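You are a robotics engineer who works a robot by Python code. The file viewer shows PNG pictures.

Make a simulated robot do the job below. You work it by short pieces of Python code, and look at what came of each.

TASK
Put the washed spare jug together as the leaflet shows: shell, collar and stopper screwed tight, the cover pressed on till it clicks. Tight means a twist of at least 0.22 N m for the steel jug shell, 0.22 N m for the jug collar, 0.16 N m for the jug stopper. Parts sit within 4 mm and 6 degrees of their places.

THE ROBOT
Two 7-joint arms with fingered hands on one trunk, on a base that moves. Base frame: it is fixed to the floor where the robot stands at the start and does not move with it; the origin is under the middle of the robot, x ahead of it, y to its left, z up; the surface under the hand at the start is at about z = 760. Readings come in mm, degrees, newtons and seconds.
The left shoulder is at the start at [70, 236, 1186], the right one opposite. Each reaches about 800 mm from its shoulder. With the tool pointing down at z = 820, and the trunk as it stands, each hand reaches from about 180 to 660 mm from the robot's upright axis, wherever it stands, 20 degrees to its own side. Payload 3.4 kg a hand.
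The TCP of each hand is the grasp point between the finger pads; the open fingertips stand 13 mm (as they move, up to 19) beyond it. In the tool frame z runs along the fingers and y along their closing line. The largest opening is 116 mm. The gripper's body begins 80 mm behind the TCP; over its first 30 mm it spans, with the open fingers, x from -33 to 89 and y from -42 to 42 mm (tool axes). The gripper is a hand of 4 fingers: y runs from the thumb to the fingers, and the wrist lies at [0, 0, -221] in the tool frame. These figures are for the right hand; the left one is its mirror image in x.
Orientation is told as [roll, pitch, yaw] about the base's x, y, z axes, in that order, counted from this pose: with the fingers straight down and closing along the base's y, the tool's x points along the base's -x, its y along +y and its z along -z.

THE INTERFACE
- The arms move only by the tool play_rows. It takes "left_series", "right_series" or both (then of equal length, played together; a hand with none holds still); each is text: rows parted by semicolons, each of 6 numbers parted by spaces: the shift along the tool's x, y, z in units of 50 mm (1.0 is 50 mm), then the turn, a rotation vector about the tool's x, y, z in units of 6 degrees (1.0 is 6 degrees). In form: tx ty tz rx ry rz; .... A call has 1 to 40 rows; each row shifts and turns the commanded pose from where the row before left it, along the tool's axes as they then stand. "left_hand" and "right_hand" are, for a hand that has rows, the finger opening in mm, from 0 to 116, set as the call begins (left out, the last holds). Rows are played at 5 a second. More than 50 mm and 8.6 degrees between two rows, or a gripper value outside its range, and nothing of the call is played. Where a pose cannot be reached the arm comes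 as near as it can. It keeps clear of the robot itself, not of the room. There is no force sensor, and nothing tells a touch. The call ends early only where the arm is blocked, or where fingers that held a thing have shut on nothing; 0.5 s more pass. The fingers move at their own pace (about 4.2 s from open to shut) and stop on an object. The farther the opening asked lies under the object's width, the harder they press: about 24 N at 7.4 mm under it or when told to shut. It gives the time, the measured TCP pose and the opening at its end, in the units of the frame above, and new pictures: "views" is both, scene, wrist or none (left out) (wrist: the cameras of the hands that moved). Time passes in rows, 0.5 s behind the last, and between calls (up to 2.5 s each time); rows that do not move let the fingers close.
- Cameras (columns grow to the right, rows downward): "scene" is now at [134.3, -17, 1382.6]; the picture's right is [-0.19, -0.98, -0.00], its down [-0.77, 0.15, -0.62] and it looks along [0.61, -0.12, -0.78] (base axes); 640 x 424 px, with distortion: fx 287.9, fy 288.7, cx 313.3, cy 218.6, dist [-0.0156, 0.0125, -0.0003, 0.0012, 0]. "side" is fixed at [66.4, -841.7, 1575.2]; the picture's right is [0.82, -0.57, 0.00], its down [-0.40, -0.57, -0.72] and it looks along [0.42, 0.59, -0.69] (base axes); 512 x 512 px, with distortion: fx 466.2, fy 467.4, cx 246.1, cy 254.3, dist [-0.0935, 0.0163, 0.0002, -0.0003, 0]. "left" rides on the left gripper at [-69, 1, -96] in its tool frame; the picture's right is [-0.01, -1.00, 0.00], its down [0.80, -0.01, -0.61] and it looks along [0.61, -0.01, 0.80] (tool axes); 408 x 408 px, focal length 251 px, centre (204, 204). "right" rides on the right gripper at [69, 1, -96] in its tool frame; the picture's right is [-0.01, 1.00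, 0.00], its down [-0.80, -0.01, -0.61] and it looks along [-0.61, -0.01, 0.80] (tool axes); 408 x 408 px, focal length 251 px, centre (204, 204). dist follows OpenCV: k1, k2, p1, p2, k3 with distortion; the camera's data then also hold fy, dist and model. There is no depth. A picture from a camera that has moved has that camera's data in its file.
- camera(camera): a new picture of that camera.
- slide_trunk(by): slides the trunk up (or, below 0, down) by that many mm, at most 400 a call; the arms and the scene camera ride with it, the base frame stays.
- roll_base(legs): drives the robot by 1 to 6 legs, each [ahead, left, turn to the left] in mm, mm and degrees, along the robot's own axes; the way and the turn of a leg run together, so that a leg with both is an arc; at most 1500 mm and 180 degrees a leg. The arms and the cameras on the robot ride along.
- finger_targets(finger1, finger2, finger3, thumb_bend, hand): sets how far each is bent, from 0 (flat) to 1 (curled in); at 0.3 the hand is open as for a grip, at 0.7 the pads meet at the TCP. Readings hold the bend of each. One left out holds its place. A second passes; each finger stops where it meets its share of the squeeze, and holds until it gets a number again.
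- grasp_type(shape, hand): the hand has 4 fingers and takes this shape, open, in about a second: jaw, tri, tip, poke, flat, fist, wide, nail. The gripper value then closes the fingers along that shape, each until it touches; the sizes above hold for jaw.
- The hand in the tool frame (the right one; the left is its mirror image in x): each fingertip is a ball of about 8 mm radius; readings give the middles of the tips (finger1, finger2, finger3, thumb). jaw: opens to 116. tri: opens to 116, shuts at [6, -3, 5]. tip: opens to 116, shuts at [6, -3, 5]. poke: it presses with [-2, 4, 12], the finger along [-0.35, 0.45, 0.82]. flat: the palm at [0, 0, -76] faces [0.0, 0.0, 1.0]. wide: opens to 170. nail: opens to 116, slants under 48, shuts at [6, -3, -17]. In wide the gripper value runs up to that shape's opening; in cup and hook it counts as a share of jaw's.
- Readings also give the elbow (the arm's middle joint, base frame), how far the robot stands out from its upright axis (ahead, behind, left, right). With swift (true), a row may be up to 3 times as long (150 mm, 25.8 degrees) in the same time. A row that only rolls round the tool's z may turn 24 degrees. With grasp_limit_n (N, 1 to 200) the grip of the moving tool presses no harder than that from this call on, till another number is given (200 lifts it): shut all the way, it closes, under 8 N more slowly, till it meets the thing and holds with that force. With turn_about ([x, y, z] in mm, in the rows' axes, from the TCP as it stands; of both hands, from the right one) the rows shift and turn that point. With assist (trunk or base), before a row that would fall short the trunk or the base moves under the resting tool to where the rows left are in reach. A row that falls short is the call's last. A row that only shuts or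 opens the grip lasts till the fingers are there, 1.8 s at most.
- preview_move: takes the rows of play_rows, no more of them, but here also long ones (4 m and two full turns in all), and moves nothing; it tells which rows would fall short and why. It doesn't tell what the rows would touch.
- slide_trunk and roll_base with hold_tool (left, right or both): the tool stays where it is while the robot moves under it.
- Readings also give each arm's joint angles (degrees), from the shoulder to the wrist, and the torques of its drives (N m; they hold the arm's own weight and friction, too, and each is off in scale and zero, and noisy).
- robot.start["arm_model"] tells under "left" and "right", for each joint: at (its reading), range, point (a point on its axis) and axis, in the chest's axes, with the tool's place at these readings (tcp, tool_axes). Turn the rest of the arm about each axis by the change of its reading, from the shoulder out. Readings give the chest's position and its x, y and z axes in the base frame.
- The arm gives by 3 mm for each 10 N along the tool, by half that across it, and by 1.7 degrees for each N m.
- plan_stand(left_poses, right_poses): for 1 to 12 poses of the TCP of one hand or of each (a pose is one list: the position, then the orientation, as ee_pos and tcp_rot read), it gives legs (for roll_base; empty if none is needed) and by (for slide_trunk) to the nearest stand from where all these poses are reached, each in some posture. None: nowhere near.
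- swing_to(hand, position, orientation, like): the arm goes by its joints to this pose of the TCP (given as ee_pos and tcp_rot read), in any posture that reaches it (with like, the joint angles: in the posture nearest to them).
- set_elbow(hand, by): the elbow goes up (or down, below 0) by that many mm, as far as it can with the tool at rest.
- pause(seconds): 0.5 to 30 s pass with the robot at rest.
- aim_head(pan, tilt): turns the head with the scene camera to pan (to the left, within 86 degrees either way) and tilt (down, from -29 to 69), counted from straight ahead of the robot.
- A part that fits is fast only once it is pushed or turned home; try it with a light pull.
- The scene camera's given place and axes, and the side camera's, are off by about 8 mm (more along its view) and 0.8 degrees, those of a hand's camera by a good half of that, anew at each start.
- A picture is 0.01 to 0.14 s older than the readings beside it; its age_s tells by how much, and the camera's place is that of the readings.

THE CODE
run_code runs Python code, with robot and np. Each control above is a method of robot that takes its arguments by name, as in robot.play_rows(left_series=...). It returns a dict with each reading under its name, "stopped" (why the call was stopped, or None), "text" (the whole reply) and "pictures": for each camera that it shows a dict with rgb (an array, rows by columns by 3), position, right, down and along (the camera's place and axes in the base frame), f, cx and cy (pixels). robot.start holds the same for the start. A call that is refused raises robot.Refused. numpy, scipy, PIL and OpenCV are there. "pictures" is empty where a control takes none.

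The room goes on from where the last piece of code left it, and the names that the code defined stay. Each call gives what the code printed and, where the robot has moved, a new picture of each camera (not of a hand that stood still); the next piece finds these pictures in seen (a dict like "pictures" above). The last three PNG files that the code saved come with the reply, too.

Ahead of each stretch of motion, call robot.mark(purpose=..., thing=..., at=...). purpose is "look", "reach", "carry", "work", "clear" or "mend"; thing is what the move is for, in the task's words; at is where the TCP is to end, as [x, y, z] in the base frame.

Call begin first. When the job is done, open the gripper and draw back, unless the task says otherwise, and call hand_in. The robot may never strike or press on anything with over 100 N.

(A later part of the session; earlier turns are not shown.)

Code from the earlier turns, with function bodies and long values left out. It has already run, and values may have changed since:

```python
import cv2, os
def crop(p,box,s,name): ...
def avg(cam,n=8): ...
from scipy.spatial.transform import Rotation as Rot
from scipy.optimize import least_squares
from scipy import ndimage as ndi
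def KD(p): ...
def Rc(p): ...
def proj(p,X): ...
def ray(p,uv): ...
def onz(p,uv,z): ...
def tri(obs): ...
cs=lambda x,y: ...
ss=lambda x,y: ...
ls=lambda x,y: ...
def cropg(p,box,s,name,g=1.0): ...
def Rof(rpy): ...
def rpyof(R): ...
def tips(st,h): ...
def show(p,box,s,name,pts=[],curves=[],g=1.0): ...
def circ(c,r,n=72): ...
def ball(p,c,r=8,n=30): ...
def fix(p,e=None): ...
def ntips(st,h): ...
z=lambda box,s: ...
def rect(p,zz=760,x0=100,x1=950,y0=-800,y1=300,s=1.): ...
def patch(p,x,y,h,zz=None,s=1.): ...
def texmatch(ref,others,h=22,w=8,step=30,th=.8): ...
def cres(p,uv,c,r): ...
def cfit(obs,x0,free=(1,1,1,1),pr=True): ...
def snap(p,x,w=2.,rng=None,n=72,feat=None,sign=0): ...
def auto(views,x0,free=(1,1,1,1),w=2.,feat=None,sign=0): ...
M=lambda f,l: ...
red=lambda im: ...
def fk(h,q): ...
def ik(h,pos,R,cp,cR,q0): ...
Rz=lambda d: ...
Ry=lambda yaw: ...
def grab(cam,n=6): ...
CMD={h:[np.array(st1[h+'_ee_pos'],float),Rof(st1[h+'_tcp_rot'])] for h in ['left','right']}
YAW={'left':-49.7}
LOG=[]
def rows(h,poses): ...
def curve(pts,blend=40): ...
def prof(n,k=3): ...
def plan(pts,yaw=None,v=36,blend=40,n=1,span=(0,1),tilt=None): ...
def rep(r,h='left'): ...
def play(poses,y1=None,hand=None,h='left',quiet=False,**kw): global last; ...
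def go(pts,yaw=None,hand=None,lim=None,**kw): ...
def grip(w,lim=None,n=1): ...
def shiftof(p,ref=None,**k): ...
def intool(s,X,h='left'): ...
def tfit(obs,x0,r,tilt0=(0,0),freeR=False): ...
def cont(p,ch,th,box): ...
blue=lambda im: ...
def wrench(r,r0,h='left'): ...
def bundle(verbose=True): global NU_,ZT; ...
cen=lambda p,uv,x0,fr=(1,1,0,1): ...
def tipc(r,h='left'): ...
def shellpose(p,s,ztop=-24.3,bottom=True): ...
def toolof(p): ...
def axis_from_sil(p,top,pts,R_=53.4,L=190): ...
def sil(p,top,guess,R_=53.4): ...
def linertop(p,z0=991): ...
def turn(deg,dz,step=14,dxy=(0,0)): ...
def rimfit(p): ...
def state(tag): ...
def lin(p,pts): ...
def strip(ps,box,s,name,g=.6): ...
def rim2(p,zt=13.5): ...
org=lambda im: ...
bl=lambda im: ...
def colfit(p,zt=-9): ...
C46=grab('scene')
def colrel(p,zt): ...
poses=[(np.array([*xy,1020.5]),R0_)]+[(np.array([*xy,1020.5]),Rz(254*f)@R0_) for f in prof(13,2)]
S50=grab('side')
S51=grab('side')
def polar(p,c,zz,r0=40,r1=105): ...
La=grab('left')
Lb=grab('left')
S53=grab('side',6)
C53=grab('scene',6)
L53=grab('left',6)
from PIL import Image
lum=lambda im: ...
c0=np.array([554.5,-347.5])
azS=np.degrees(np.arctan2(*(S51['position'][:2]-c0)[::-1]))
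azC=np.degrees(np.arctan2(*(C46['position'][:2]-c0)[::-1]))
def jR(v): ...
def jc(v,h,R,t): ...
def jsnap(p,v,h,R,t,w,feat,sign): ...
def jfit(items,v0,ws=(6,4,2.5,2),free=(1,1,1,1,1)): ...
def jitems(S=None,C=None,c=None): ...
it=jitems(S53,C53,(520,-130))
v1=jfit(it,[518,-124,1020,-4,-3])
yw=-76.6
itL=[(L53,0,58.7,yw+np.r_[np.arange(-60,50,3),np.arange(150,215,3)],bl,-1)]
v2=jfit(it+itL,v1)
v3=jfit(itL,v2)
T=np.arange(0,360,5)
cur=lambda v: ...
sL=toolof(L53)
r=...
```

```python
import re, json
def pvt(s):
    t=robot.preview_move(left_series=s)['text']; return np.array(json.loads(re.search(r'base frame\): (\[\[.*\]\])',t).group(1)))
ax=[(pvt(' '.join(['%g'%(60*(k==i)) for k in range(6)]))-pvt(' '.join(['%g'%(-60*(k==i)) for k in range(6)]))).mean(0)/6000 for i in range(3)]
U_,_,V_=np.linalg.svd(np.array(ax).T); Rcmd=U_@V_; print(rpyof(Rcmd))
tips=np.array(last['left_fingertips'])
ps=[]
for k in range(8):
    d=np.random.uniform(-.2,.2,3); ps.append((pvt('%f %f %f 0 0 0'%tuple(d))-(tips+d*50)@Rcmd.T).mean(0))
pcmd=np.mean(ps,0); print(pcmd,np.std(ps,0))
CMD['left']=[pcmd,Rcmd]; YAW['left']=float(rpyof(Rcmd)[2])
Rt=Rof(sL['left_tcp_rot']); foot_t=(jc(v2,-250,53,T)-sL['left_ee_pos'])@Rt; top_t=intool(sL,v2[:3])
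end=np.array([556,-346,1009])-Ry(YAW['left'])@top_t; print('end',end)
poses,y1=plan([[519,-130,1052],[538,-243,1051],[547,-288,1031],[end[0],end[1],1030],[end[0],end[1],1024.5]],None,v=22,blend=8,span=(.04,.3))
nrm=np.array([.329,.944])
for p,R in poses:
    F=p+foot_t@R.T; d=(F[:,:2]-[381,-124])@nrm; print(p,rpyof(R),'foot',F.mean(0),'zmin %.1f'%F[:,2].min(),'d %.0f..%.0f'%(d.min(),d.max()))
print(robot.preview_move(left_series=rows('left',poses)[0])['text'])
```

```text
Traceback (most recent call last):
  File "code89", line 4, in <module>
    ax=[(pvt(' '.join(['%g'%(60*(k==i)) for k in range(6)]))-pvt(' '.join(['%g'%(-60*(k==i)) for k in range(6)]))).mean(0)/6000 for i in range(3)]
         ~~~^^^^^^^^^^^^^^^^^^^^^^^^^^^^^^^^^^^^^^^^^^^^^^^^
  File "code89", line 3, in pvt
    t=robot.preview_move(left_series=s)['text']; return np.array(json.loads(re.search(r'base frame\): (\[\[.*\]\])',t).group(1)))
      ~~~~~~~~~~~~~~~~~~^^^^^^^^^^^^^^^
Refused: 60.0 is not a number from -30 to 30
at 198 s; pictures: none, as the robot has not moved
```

```python
ax=[(pvt(' '.join(['%g'%(30*(k==i)) for k in range(6)]))-pvt(' '.join(['%g'%(-30*(k==i)) for k in range(6)]))).mean(0)/3000 for i in range(3)]
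U_,_,V_=np.linalg.svd(np.array(ax).T); Rcmd=U_@V_; print(rpyof(Rcmd))
tips=np.array(last['left_fingertips'])
ps=[]
for k in range(8):
    d=np.random.uniform(-.2,.2,3); ps.append((pvt('%f %f %f 0 0 0'%tuple(d))-(tips+d*50)@Rcmd.T).mean(0))
pcmd=np.mean(ps,0); print(pcmd,np.std(ps,0))
CMD['left']=[pcmd,Rcmd]; YAW['left']=float(rpyof(Rcmd)[2])
Rt=Rof(sL['left_tcp_rot']); foot_t=(jc(v2,-250,53,T)-sL['left_ee_pos'])@Rt; top_t=intool(sL,v2[:3])
end=np.array([556,-346,1009])-Ry(YAW['left'])@top_t; print('end',end)
poses,y1=plan([[519,-130,1052],[538,-243,1051],[547,-288,1031],[end[0],end[1],1030],[end[0],end[1],1024.5]],None,v=22,blend=8,span=(.04,.3))
nrm=np.array([.329,.944])
for p,R in poses:
    F=p+foot_t@R.T; d=(F[:,:2]-[381,-124])@nrm; print(p,rpyof(R),'foot',F.mean(0),'zmin %.1f'%F[:,2].min(),'d %.0f..%.0f'%(d.min(),d.max()))
print(robot.preview_move(left_series=rows('left',poses)[0])['text'])
```

```text
[ -0.15  -3.01 -76.89]
[ 517.68 -128.22 1037.32] [0.11 0.18 0.24]
end [ 558.96 -344.31 1024.88]
[ 518.32 -129.09 1044.45] [ -0.15  -3.01 -76.89] foot [ 518.21 -152.05  779.5 ] zmin 775.1 d -34..71
[ 520.54 -139.17 1051.92] [ -0.12  -2.42 -76.89] foot [ 519.95 -159.45  786.75] zmin 782.9 d -41..65
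[ 524.13 -160.51 1051.73] [ -0.07  -1.37 -76.89] foot [ 522.67 -176.    786.24] zmin 783.4 d -55..50
[ 527.72 -181.86 1051.54] [ -0.02  -0.32 -76.89] foot [ 525.38 -192.54  785.82] zmin 783.9 d -70..36
[ 531.31 -203.2  1051.35] [  0.     0.   -76.89] foot [ 528.71 -212.45  785.58] zmin 784.0 d -88..18
[ 534.9  -224.54 1051.16] [  0.     0.   -76.89] foot [ 532.3  -233.79  785.39] zmin 783.8 d -107..-1
[ 538.57 -245.71 1049.46] [  0.     0.   -76.89] foot [ 535.97 -254.96  783.7 ] zmin 782.1 d -126..-20
[ 542.46 -265.28 1041.1 ] [  0.     0.   -76.89] foot [ 539.86 -274.53  775.33] zmin 773.7 d -143..-37
[ 546.37 -284.81 1032.67] [  0.     0.   -76.89] foot [ 543.77 -294.06  766.9 ] zmin 765.3 d -160..-54
[ 550.78 -305.81 1030.68] [  0.     0.   -76.89] foot [ 548.18 -315.06  764.91] zmin 763.3 d -178..-72
[ 555.28 -326.98 1030.31] [  0.     0.   -76.89] foot [ 552.68 -336.23  764.54] zmin 762.9 d -197..-91
[ 558.27 -341.07 1029.71] [  0.     0.   -76.89] foot [ 555.67 -350.31  763.94] zmin 762.3 d -209..-103
[ 558.96 -344.31 1024.5 ] [  0.     0.   -76.89] foot [ 556.36 -353.56  758.73] zmin 757.1 d -212..-106
every row is in reach
left fingertips at the last pose, as now bent (base frame): [[601.0, -354.0, 1014.0], [592.0, -317.0, 1013.0], [511.0, -336.0, 1014.0], [519.0, -371.0, 1014.0]]
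at 198 s; pictures: scene, side
```

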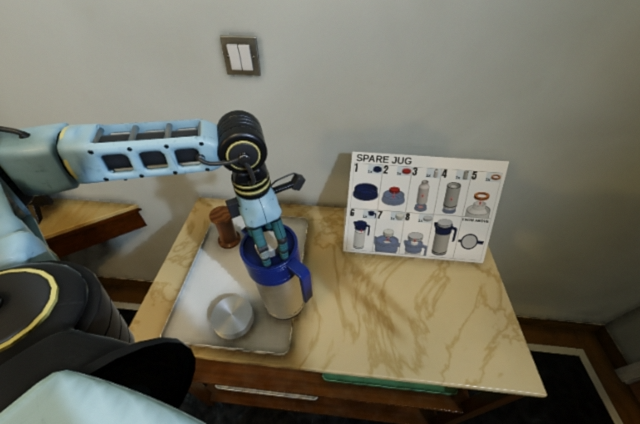

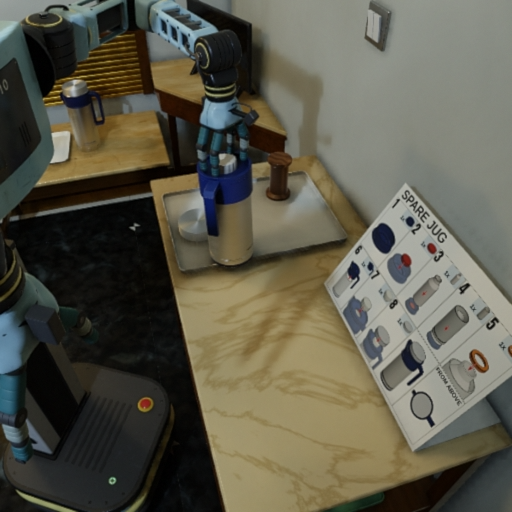

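```python
robot.mark(purpose='mend',thing='jug',at=[559,-343,1024])
poses,y1=plan([[518.5,-129.5,1052.5],[538,-240,1052],[547,-285,1035],[559,-343,1033.5],[559,-343,1024]],None,v=19,blend=8,span=(.04,.3))
r=play(poses,y1)
S54=grab('side',6); C54=grab('scene',6); L54=grab('left',4)
v4=jfit(jitems(S54,C54,(556,-346)),[556,-346,1009,0,0]); print(intool(toolof(L54),v4[:3]))
```

```text
preview: every row is in reach
left fingertips at the last pose, as now bent (base frame): [[600.0, -353.0, 1013.0], [592.0, -316.0, 1012.0], [511.0, -335.0, 1013.0], [518.0, -370.0, 1013.0]]
t 202.0 stop None | cmd [ 559. -343. 1024.] [  0.    -0.   -76.89] | got [557.3, -344.3, 1026.2] [0.2, 0.4, -76.7] open 114.7
   q [83.0, 39.7, -86.5, 78.2, -95.2, 88.2, -78.4] tau [7.55, -0.81, 7.72, -1.04, 0.0, -0.13, 0.2] chest z 1287.8
   tips [[-19.5, 38.4, 11.3], [19.0, 36.8, 12.1], [19.2, -44.6, 11.4], [-16.0, -46.6, 10.5]]
jug top [ 555.16 -345.78 1010.32   -0.94   -0.06] foot [ 555.42 -349.86  760.35] [(29, np.float64(-0.1), np.float64(0.16)), (22, np.float64(0.02), np.float64(0.31)), (21, np.float64(0.31), np.float64(0.39)), (30, np.float64(0.11), np.float64(0.28)), (28, np.float64(0.06), np.float64(0.21)), (16, np.float64(-0.1), np.float64(0.75))]
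[-0.3  -4.01 15.78]
at 202 s; pictures: scene, left, side
```

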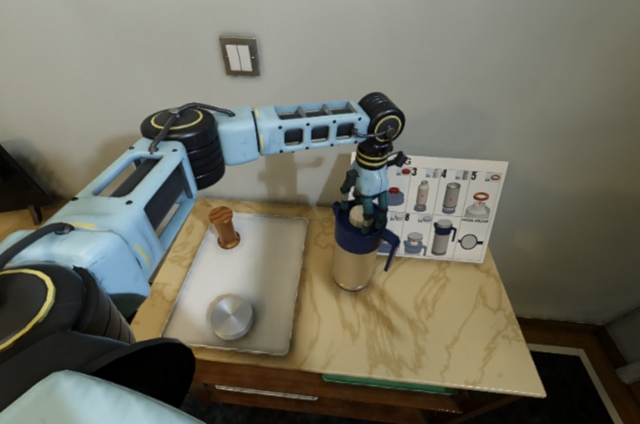

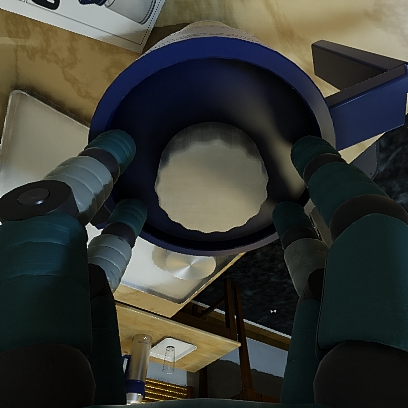

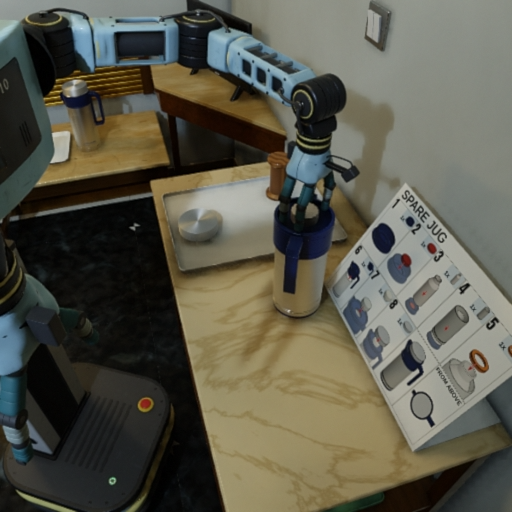

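```python
robot.mark(purpose='mend',thing='jug',at=[558,-346,1020])
p0,R0_=CMD['left']
poses=[(p0+np.array([-1,-3,-4])*f,R0_) for f in list(np.arange(1,10)/9)+[1,1,1]]
r=play(poses,None,52,quiet=True)
S55=grab('side',6); C55=grab('scene',6); L55=grab('left',4)
v5=jfit(jitems(S55,C55,(556,-346)),[556,-348,1009,0,0]); print(intool(toolof(L55),v5[:3])); cropg(L55,(40,0,370,300),3,'l.png',.5)
```

```text
t 205.9 stop None | cmd [ 558. -346. 1020.] [  0.    -0.   -76.89] | got [558.1, -346.2, 1021.4] [0.1, 0.0, -76.7] open 51.7
   q [82.5, 39.4, -86.6, 78.0, -95.6, 87.3, -78.3] tau [8.31, -0.76, 9.15, -1.14, 0.09, 0.01, 0.24] chest z 1287.7
   tips [[-19.1, 34.2, 5.0], [19.1, 33.4, 4.8], [19.3, -33.5, 4.7], [-19.4, -33.9, 5.0]]
jug top [ 555.51 -348.92 1009.41   -0.25   -0.11] foot [ 555.98 -350.03  759.41] [(29, np.float64(-0.09), np.float64(0.21)), (24, np.float64(0.0), np.float64(0.39)), (23, np.float64(0.21), np.float64(0.52)), (30, np.float64(0.11), np.float64(0.33)), (28, np.float64(0.05), np.float64(0.17)), (16, np.float64(0.24), np.float64(0.8))]
[-3.89 -2.3   9.91]
at 206 s; pictures: scene, left, side, l.png
```

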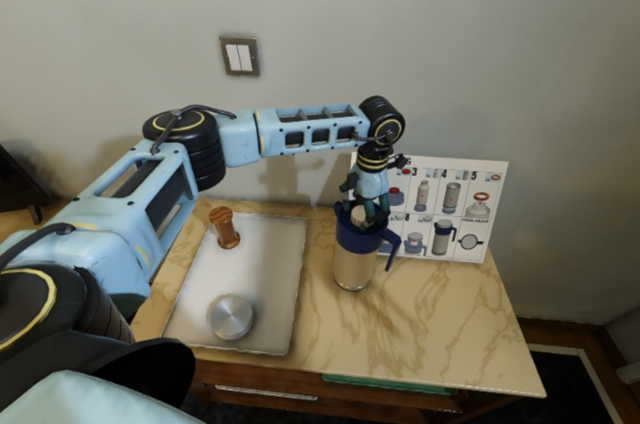

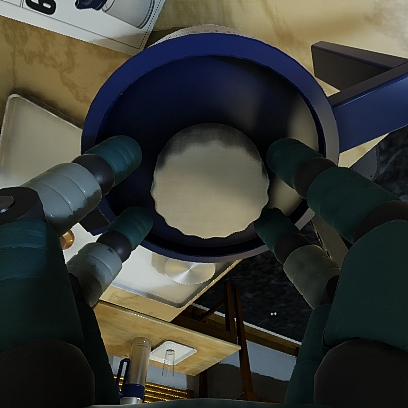

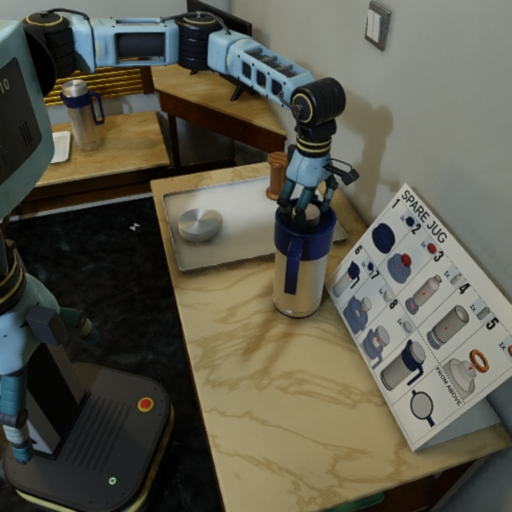

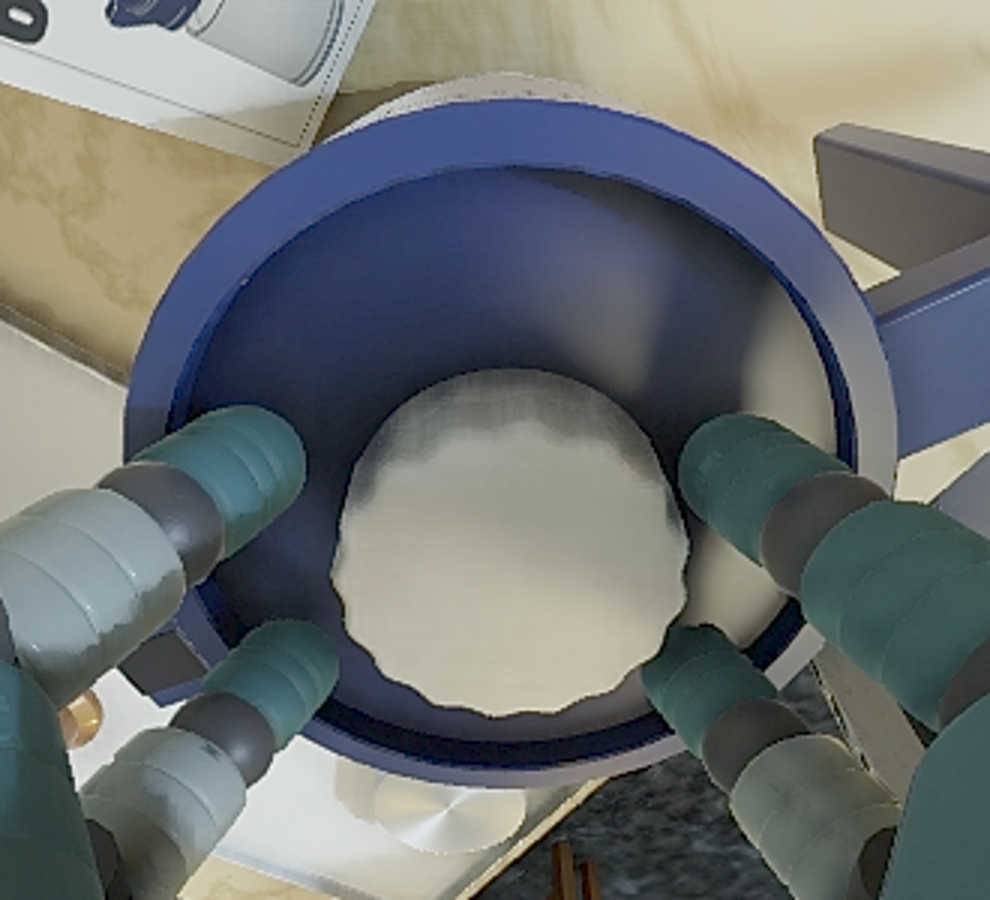

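```python
HA=-141
x55=colrel(L55,10.5)
HA0=HA; HA=150; xa=colrel(La,10); xb=colrel(Lb,9); HA=HA0
# stopper lobes and handle azimuth, before and after the mishap
def lobes(p,x):
    q=fix(p); t=np.radians(np.arange(0,360,.5)); rr=np.arange(22.5,27.5,.25)
    im=p['rgb'].astype(np.float32).mean(2)
    A=np.array([ndi.map_coordinates(im,proj(q,np.c_[x[0]+r_*np.cos(t),x[1]+r_*np.sin(t),0*t+x[2]+12]).T[::-1],order=1) for r_ in rr]); return A
def plan_view(p,x,zz,half=105,s=4):
    g=np.arange(-half,half,1/s); X,Y=np.meshgrid(g,-g); U=proj(fix(p),np.c_[x[0]+X.ravel(),x[1]+Y.ravel(),0*X.ravel()+x[2]+zz]).reshape(*X.shape,2).astype(np.float32)
    return cv2.remap((255*(p['rgb']/255.)**.5).astype(np.uint8),U[...,0],U[...,1],cv2.INTER_CUBIC)
Image.fromarray(np.hstack([plan_view(Lb,xb,12,105,3),plan_view(L55,x55,12,105,3)])).save('l.png')
```

```text
{'left_ee_pos': array([ 556.81, -344.62, 1019.34]), 'left_tcp_rot': array([  0.23,   0.03, -76.62])} collar [ 554.51 -347.22 1008.17] in tool [-2.   -2.89 11.16]
{'left_ee_pos': array([ 554.26, -346.45, 1018.87]), 'left_tcp_rot': array([   0.36,   -0.02, -138.12])} collar [ 554.58 -346.98 1009.41] in tool [-0.1   0.55  9.46]
{'left_ee_pos': array([ 553.59, -347.51, 1017.12]), 'left_tcp_rot': array([   0.43,   -0.15, -145.18])} collar [ 553.58 -348.04 1008.3 ] in tool [-0.29  0.36  8.82]
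at 206 s; pictures: l.png
```

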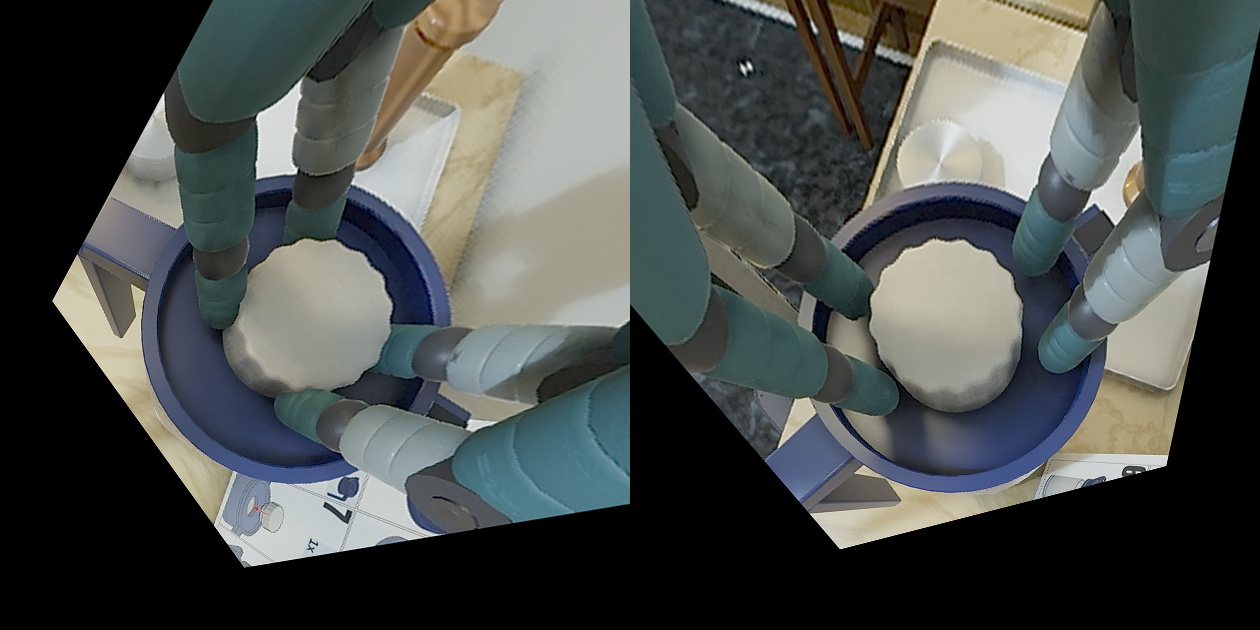

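```python
robot.mark(purpose='mend',thing='jug stopper',at=[555.7,-348.6,1013])
p0,R0_=CMD['left']; p1=p0+[-2.3,-2.6,-1.5]
r=play([(p1,R0_)]*5,None,0,quiet=True,grasp_limit_n=200); ra=r
L56a=grab('left',3); colrel(L56a,9.5)
if 30<r['left_opening']<37:
    y0=YAW['left']; poses=[(p1+[0,0,dz],Rz(-a)@R0_) for dz,a in [(-3,1),(-5.5,4),(-5.5,9),(-5.5,14),(-5.5,18),(-5.5,20)]]
    r=play(poses,y0-20,quiet=True); rb=r; print(wrench(rb,ra))
    HA=-161; L56=grab('left',3); x56=colrel(L56,9); S56=grab('side',6)
    strip([L56a,L56],(40,0,408,300),2,'l.png',.5); strip([S55,S56],(250,170,350,330),5,'s.png',.7)
```

```text
t 207.5 stop None | cmd [ 555.7 -348.6 1018.5] [  0.    -0.   -76.89] | got [556.4, -348.7, 1019.1] [0.2, 0.1, -76.9] open 34.1
   q [82.3, 39.0, -86.8, 77.9, -95.8, 87.2, -78.2] tau [8.01, -0.8, 9.67, -1.21, 0.18, -0.1, 0.27] chest z 1288.6
   tips [[-18.6, 23.0, 4.3], [18.1, 22.8, 4.3], [19.0, -22.9, 3.9], [-18.9, -24.2, 4.3]]
{'left_ee_pos': array([ 556.39, -348.38, 1019.77]), 'left_tcp_rot': array([  0.27,   0.06, -76.88])} collar [ 556.13 -349.1  1010.75] in tool [-0.66 -0.46  9.02]
t 209.3 stop None | cmd [ 555.7 -348.6 1013. ] [  0.    -0.   -96.89] | got [554.7, -348.9, 1017.7] [0.2, -0.1, -96.2] open 33.9
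   q [82.3, 38.7, -87.0, 77.4, -95.7, 86.7, -97.7] tau [4.65, -1.41, 4.47, -0.9, 0.29, 0.03, -0.24] chest z 1288.4
   tips [[-18.6, 23.0, 4.3], [19.2, 21.7, 4.2], [19.0, -22.9, 3.9], [-21.0, -22.8, 2.8]]
[ 0.6  -0.54  9.3 ]
{'left_ee_pos': array([ 555.37, -347.63, 1017.77]), 'left_tcp_rot': array([  0.27,  -0.03, -96.23])} collar [ 554.93 -348.43 1009.09] in tool [-0.83 -0.39  8.68]
at 209 s; pictures: scene, left, side, l.png, s.png
```

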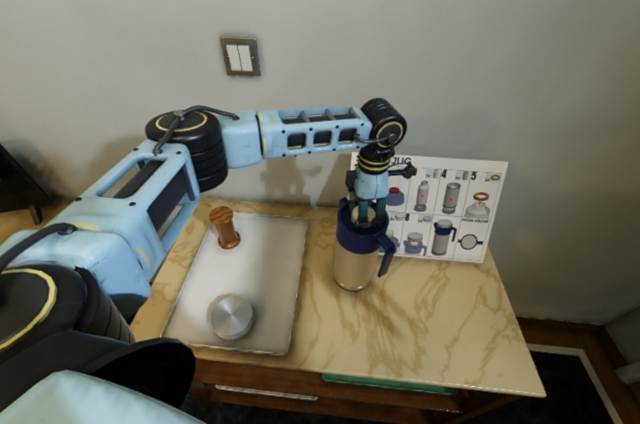

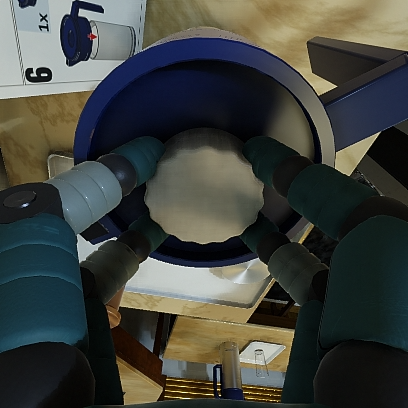

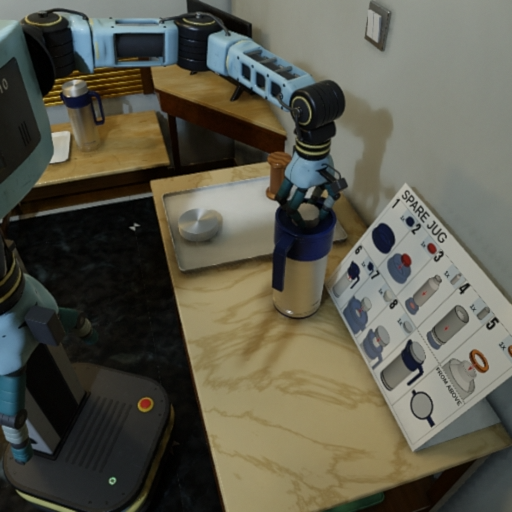

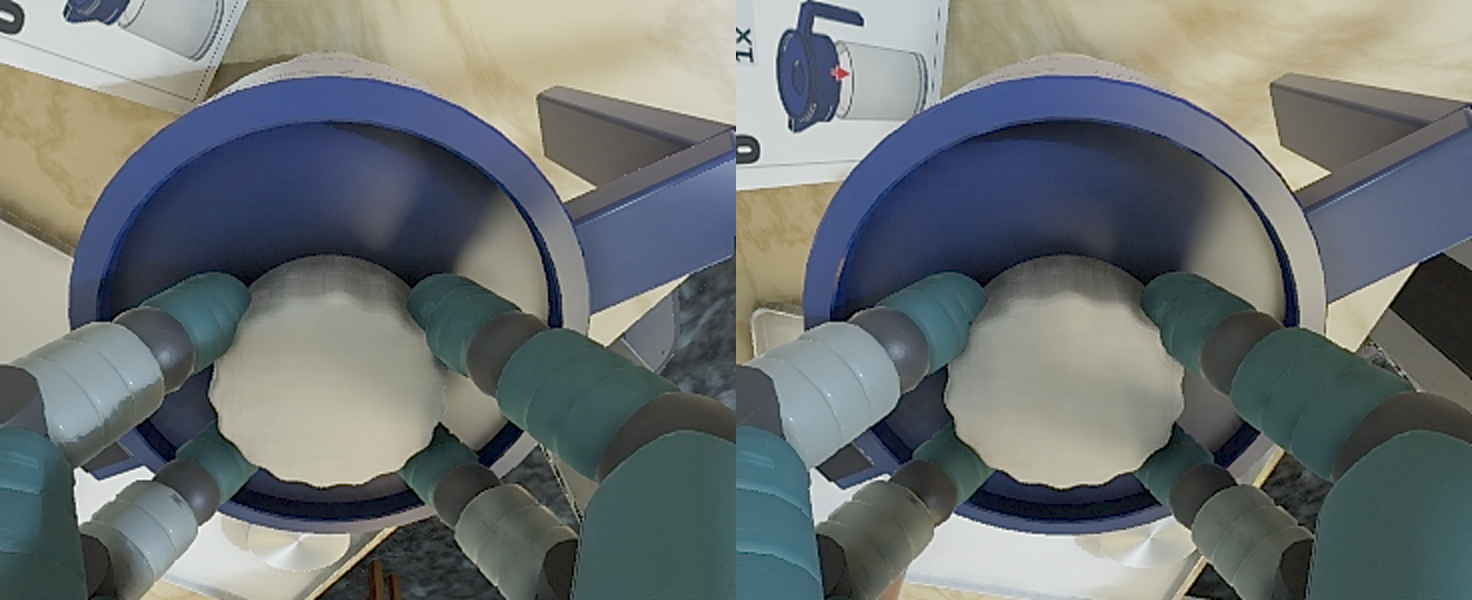

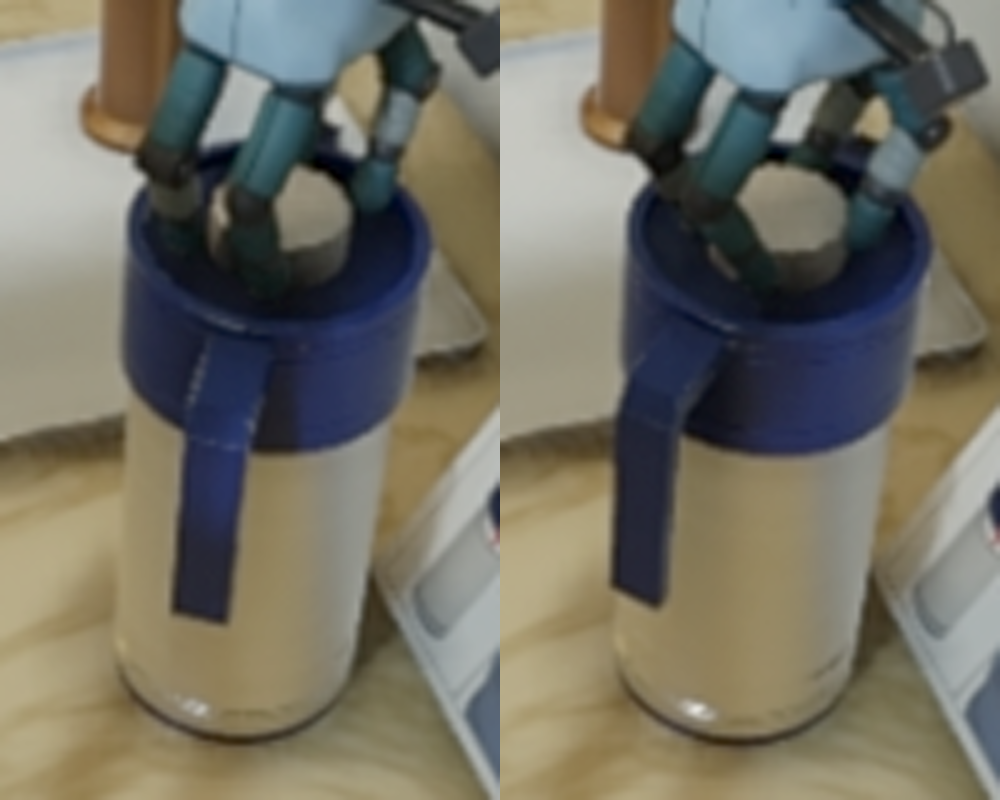

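```python
robot.mark(purpose='clear',thing='jug stopper',at=[555.7,-348.6,1055])
p0,R0_=CMD['left']
poses=[(np.r_[p0[:2],zz],R0_) for zz in [1016,1018.5,1019,1019.5,1020,1022,1030,1045,1055]]
r=play(poses,None,50,quiet=True)
L57=grab('left',3); x57=colrel(L57,46); S57=grab('side',4); C57=grab('scene',4)
v7=jfit(jitems(S57,C57,(556,-346)),[556,-348,1009,0,0])
if abs(v7[2]-1009.3)<2.5 and abs(x57[2]-1009)<4:
    robot.mark(purpose='reach',thing='cover',at=[499.3,-8.6,825])
    r=go([[530,-190,1042],[499.3,-8.6,885],[499.3,-8.6,825]],-20,hand=128,span=(0,.8))
    L58=grab('left',4); cropg(L58,(0,0,408,408),2.5,'l.png',.6)
```

```text
t 211.5 stop None | cmd [ 555.7 -348.6 1055. ] [  0.    -0.   -96.89] | got [555.4, -348.7, 1054.6] [0.0, 0.2, -97.2] open 50.8
   q [85.7, 39.3, -85.3, 78.5, -93.8, 91.2, -98.3] tau [8.18, -1.2, 8.7, -1.38, 0.12, 0.07, 0.16] chest z 1287.6
   tips [[-20.1, 32.5, 3.6], [19.5, 33.4, 3.9], [18.4, -33.1, 4.0], [-18.7, -32.6, 4.2]]
{'left_ee_pos': array([ 554.91, -348.45, 1054.82]), 'left_tcp_rot': array([  0.13,   0.01, -97.02])} collar [ 553.75 -349.94 1008.77] in tool [-1.64 -1.07 46.04]
jug top [ 554.65 -349.83 1009.35   -0.19   -0.2 ] foot [ 555.53 -350.67  759.35] [(27, np.float64(0.04), np.float64(0.22)), (21, np.float64(0.0), np.float64(0.18)), (24, np.float64(0.2), np.float64(0.52)), (30, np.float64(0.16), np.float64(0.29)), (28, np.float64(0.15), np.float64(0.23)), (27, np.float64(0.17), np.float64(0.32))]
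preview: every row is in reach
left fingertips at the last pose, as now bent (base frame): [[529.0, 16.0, 822.0], [493.0, 29.0, 822.0], [470.0, -33.0, 822.0], [506.0, -46.0, 821.0]]
t 215.7 stop None | cmd [499.3  -8.6 825. ] [ -0.  -0. -20.] | got [499.8, -8.0, 825.3] [-0.3, 0.1, -20.3] open 129.0
   q [54.3, 91.4, -105.8, 118.8, -120.2, 46.0, -20.8] tau [1.65, 3.08, 5.95, -0.14, 0.12, 0.11, 0.18] chest z 1285.0
   tips [[-19.6, 72.5, 1.3], [18.8, 71.5, 1.1], [18.4, -72.1, 1.4], [-18.7, -71.8, 0.6]]
at 216 s; pictures: scene, left, side, l.png
```

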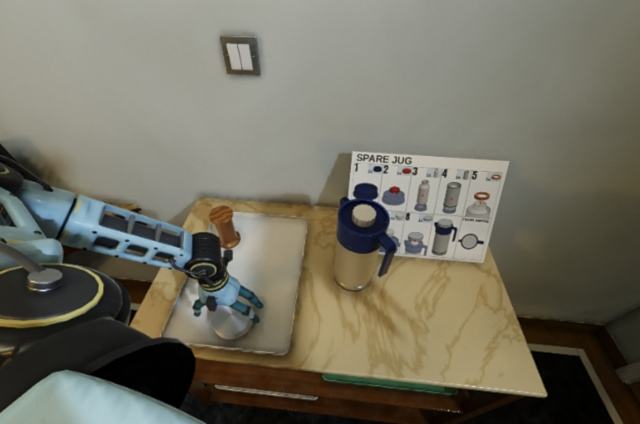

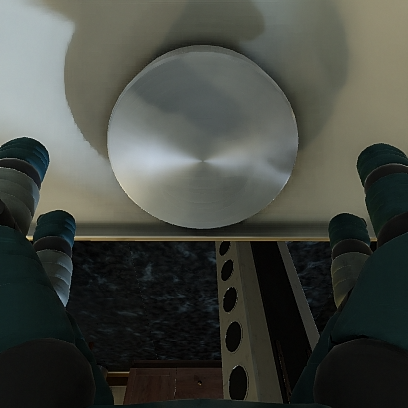

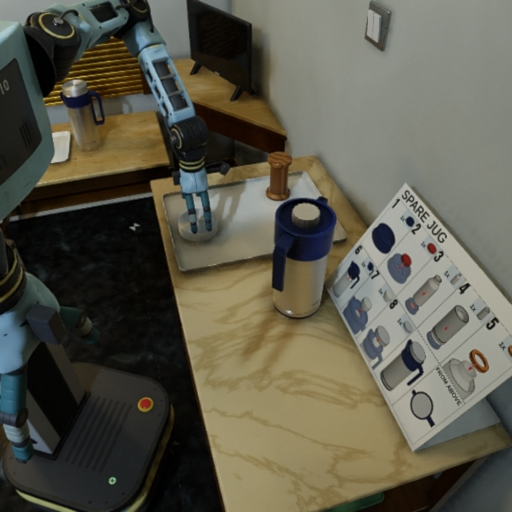

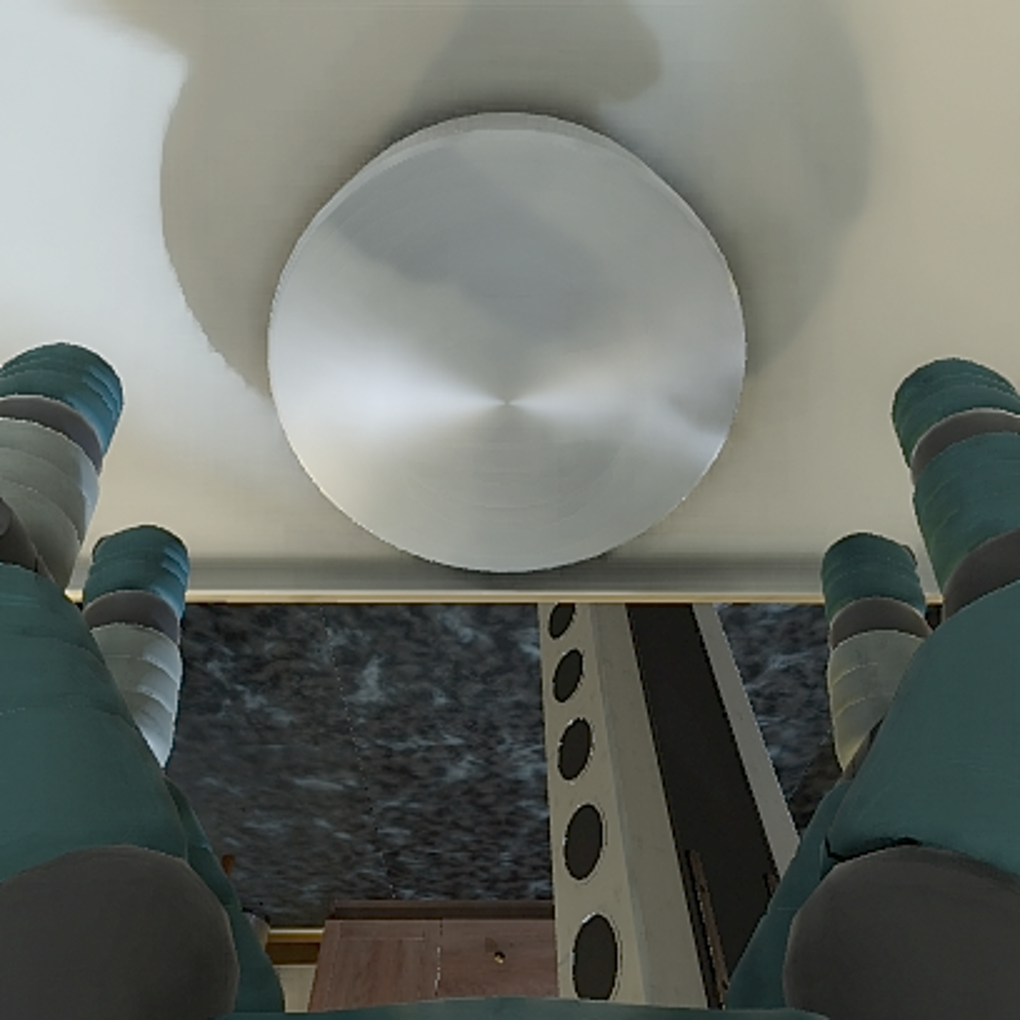

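```python
s=toolof(L58); yw=-20
xc=auto([(L58,[(yw+60,yw+300)])],[500.6,-8.5,789.3,51.3],(1,1,1,0),5); print(s,intool(s,xc[:3]))
xc2=auto([(L58,[(yw+60,yw+300)]),(C55,[(-110,60)]),(S55,[(-20,140)])],xc,(1,1,1,1),2.5)
print(onz(fix(L58),z((0,0),2.5)(507,402),xc[2]))
xbm=auto([(L58,[(yw-35,yw+35)])],[xc[0],xc[1],764.5,51.3],(0,0,1,0),3)
show(fix(L58),(80,20,330,250),4,'l.png',curves=[circ(xc[:3],xc[3]),circ(xbm[:3],xbm[3])],g=.6)
S58=grab('side',8); C58=grab('scene',8)
cropg(S58,(330,280,440,440),6,'s.png',.8); cropg(S53,(45,65,120,160),10,'c.png',.7)
```

```text
[500.61  -7.16 789.89  51.3 ] rms 0.17 n 45
{'left_ee_pos': array([499.17,  -7.11, 824.48]), 'left_tcp_rot': array([ -0.15,   0.06, -20.15])} [-1.41  0.54 34.59]
[500.75  -7.25 789.95  51.31] rms 0.31 n 101
[500.33  -7.02 789.89]
[500.61  -7.16 761.44  51.3 ] rms 0.3 n 15
at 216 s; pictures: l.png, s.png, c.png
```

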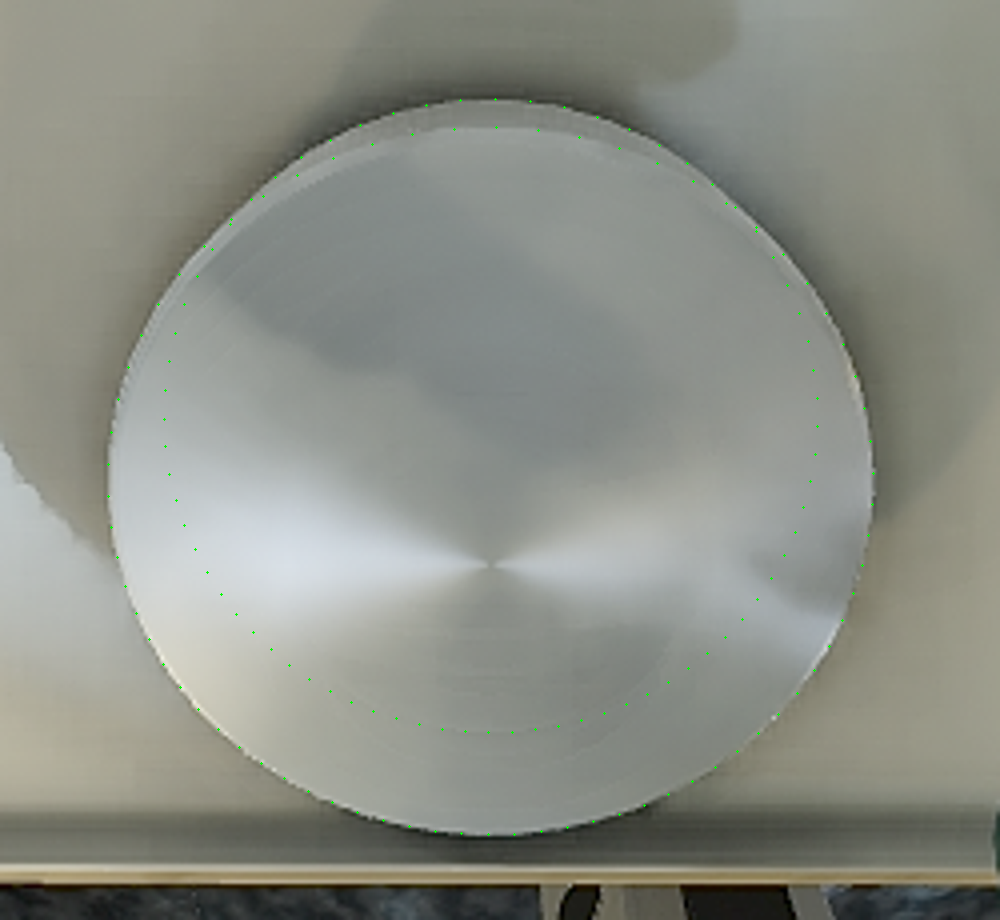

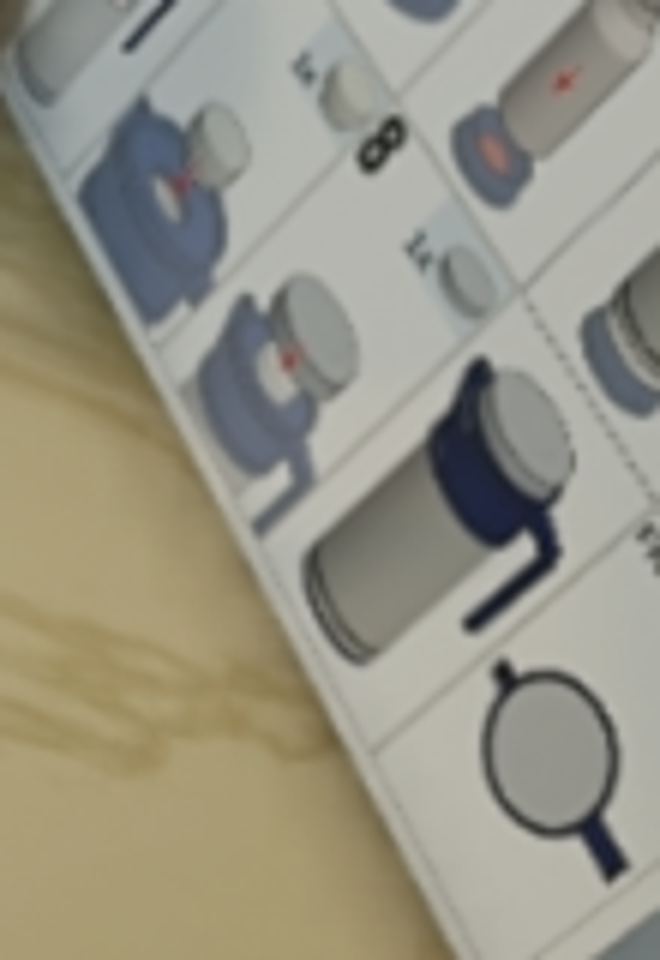

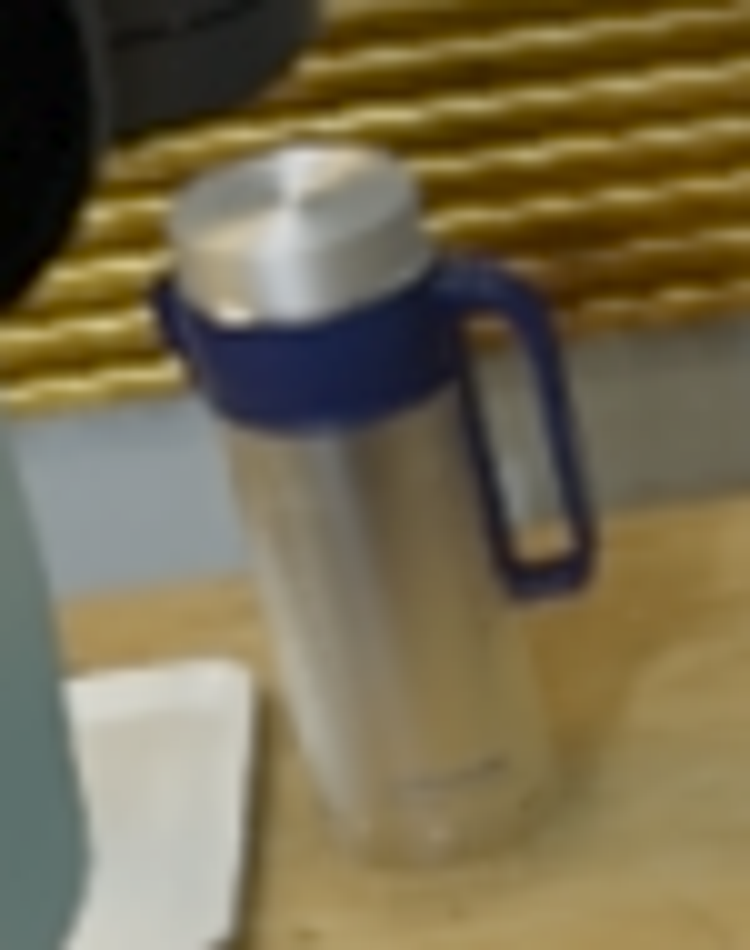

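```python
robot.mark(purpose='reach',thing='cover',at=[500.4,-8.5,788.7])
r=go([[500.4,-8.5,788.7]],hand=108,v=18)
r=grip(0,200,n=4)
L59=grab('left',4); s=toolof(L59); yw=-20
xg=auto([(L59,[(yw-50,yw+50),(yw+135,yw+225)])],[*s['left_ee_pos'][:2],s['left_ee_pos'][2]+1.5,51.3],(1,1,1,0),5); print(s,intool(s,xg[:3]))
show(fix(L59),(20,20,390,310),2.7,'l.png',curves=[circ(xg[:3],xg[3])],g=.6)
```

```text
preview: every row is in reach
left fingertips at the last pose, as now bent (base frame): [[543.0, 53.0, 788.0], [507.0, 66.0, 788.0], [458.0, -69.0, 788.0], [493.0, -82.0, 788.0]]
t 217.0 stop None | cmd [500.4  -8.5 788.7] [ -0.  -0. -20.] | got [500.3, -8.4, 789.0] [-0.2, 0.1, -20.3] open 108.3
   q [51.2, 85.4, -107.4, 112.3, -122.7, 41.5, -18.1] tau [1.56, 3.44, 5.16, 0.04, 0.02, -0.02, 0.22] chest z 1285.0
   tips [[-19.7, 61.8, 5.4], [19.2, 62.7, 3.8], [20.4, -62.4, 4.4], [-17.9, -62.8, 5.7]]
t 218.8 stop None | cmd [500.4  -8.5 788.7] [ -0.  -0. -20.] | got [500.2, -8.3, 789.2] [-0.2, 0.1, -20.3] open 89.6
   q [51.2, 85.5, -107.3, 112.3, -122.7, 41.5, -18.1] tau [1.46, 3.19, 5.21, 0.03, 0.1, 0.01, 0.18] chest z 1285.0
   tips [[-19.0, 52.0, 5.0], [19.0, 53.2, 4.5], [19.6, -51.9, 5.3], [-18.7, -51.9, 5.1]]
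[500.01  -8.13 791.    51.3 ] rms 0.41 n 27
{'left_ee_pos': array([499.03,  -8.38, 789.94]), 'left_tcp_rot': array([ -0.03,   0.11, -20.07])} [-0.83  0.57 -1.07]
at 219 s; pictures: scene, left, side, l.png
```

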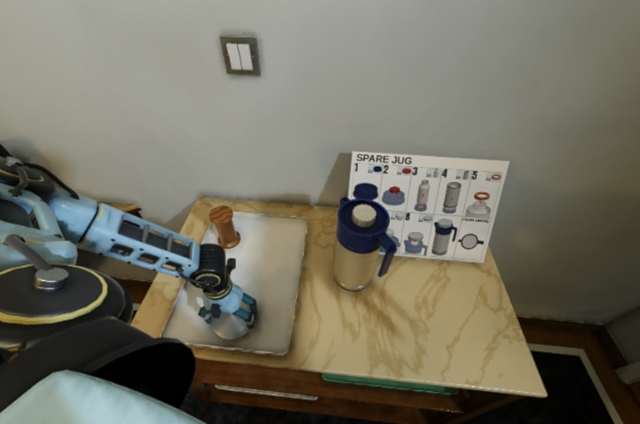

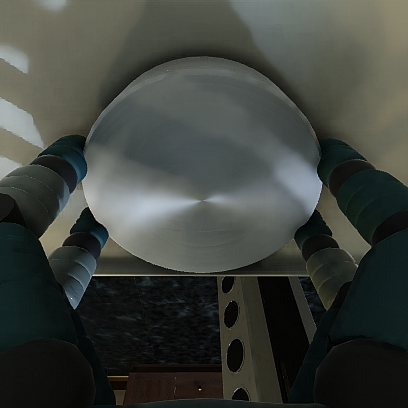

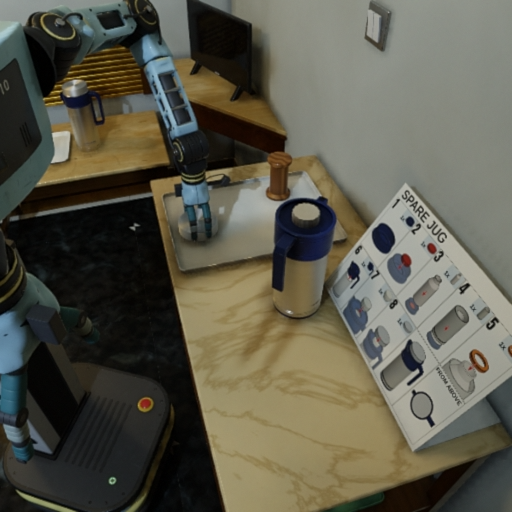

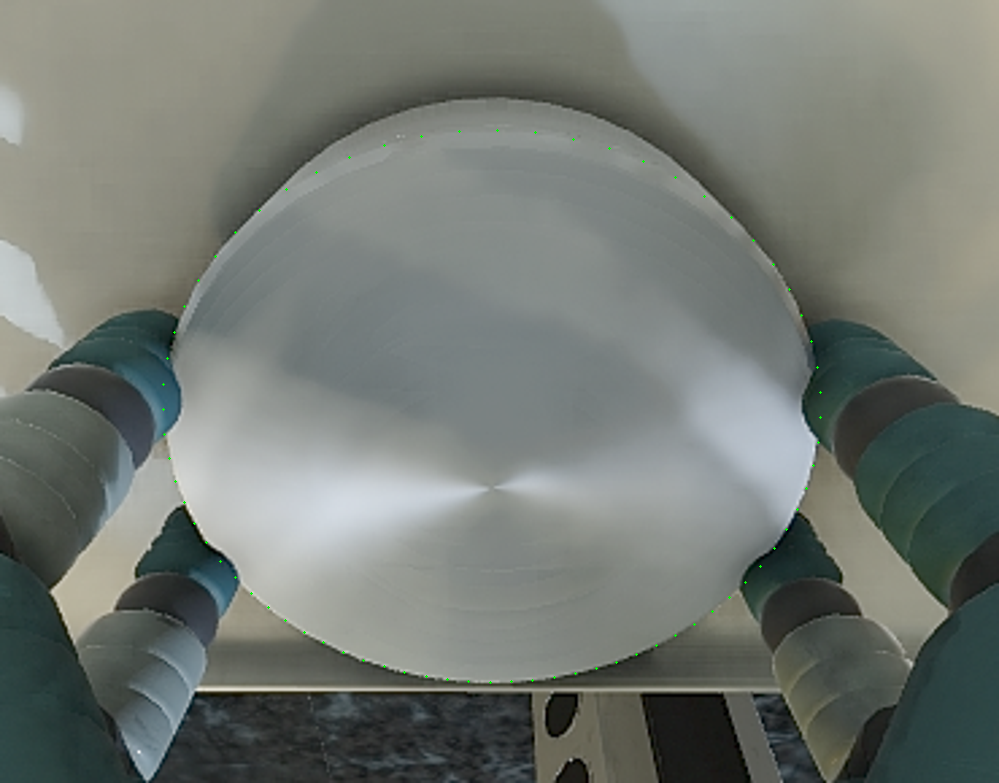

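```python
robot.mark(purpose='carry',thing='cover',at=[554.2,-349.8,1050])
r=go([[500.4,-8.5,880],[528,-185,1075],[554.2,-349.8,1075],[554.2,-349.8,1050]],blend=30); r60=r
L60=grab('left',6); S60=grab('side',8); C60=grab('scene',8); s=toolof(L60); yw=-20
xg=auto([(L60,[(yw-50,yw+50),(yw+135,yw+225)])],[*s['left_ee_pos'][:2],s['left_ee_pos'][2]+1.1,51.3],(1,1,1,0),3); print(s,'cover in tool',intool(s,xg[:3]))
xo=auto([(L60,[(yw-70,yw+20),(yw+60,yw+70)])],[*s['left_ee_pos'][:2],1009.3,58.7],(1,1,1,0),6,bl,-1); print('collar in tool',intool(s,xo[:3]))
show(fix(L60),(50,0,360,290),3.2,'l.png',curves=[circ(xg[:3],xg[3]),circ(xo[:3],xo[3]),circ(xo[:3],52)],g=.6)
cropg(S60,(260,160,350,260),9,'s.png',.7); cropg(C60,(325,175,405,265),10,'c.png',.7)
```

```text
preview: every row is in reach
left fingertips at the last pose, as now bent (base frame): [[590.0, -306.0, 1046.0], [554.0, -293.0, 1046.0], [518.0, -392.0, 1046.0], [554.0, -405.0, 1046.0]]
t 223.7 stop None | cmd [ 554.2 -349.8 1050. ] [ -0.  -0. -20.] | got [554.7, -348.1, 1049.1] [-0.2, 0.1, -20.3] open 89.0
   q [84.3, 39.3, -84.1, 78.7, -94.7, 91.2, -21.3] tau [8.05, -0.89, 9.24, -1.38, 0.1, 0.0, 0.19] chest z 1287.5
   tips [[-19.0, 52.0, 5.0], [19.0, 53.2, 4.5], [19.6, -51.9, 5.3], [-18.7, -51.9, 5.1]]
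[ 555.8  -348.18 1050.68   51.3 ] rms 0.31 n 26
{'left_ee_pos': array([ 554.74, -348.57, 1049.8 ]), 'left_tcp_rot': array([ -0.05,  -0.  , -20.17])} cover in tool [-0.86  0.73 -0.88]
[ 555.07 -349.29 1009.24   58.7 ] rms 0.16 n 20
collar in tool [-0.56 -0.52 40.56]
at 224 s; pictures: scene, left, side, l.png, s.png, c.png
```

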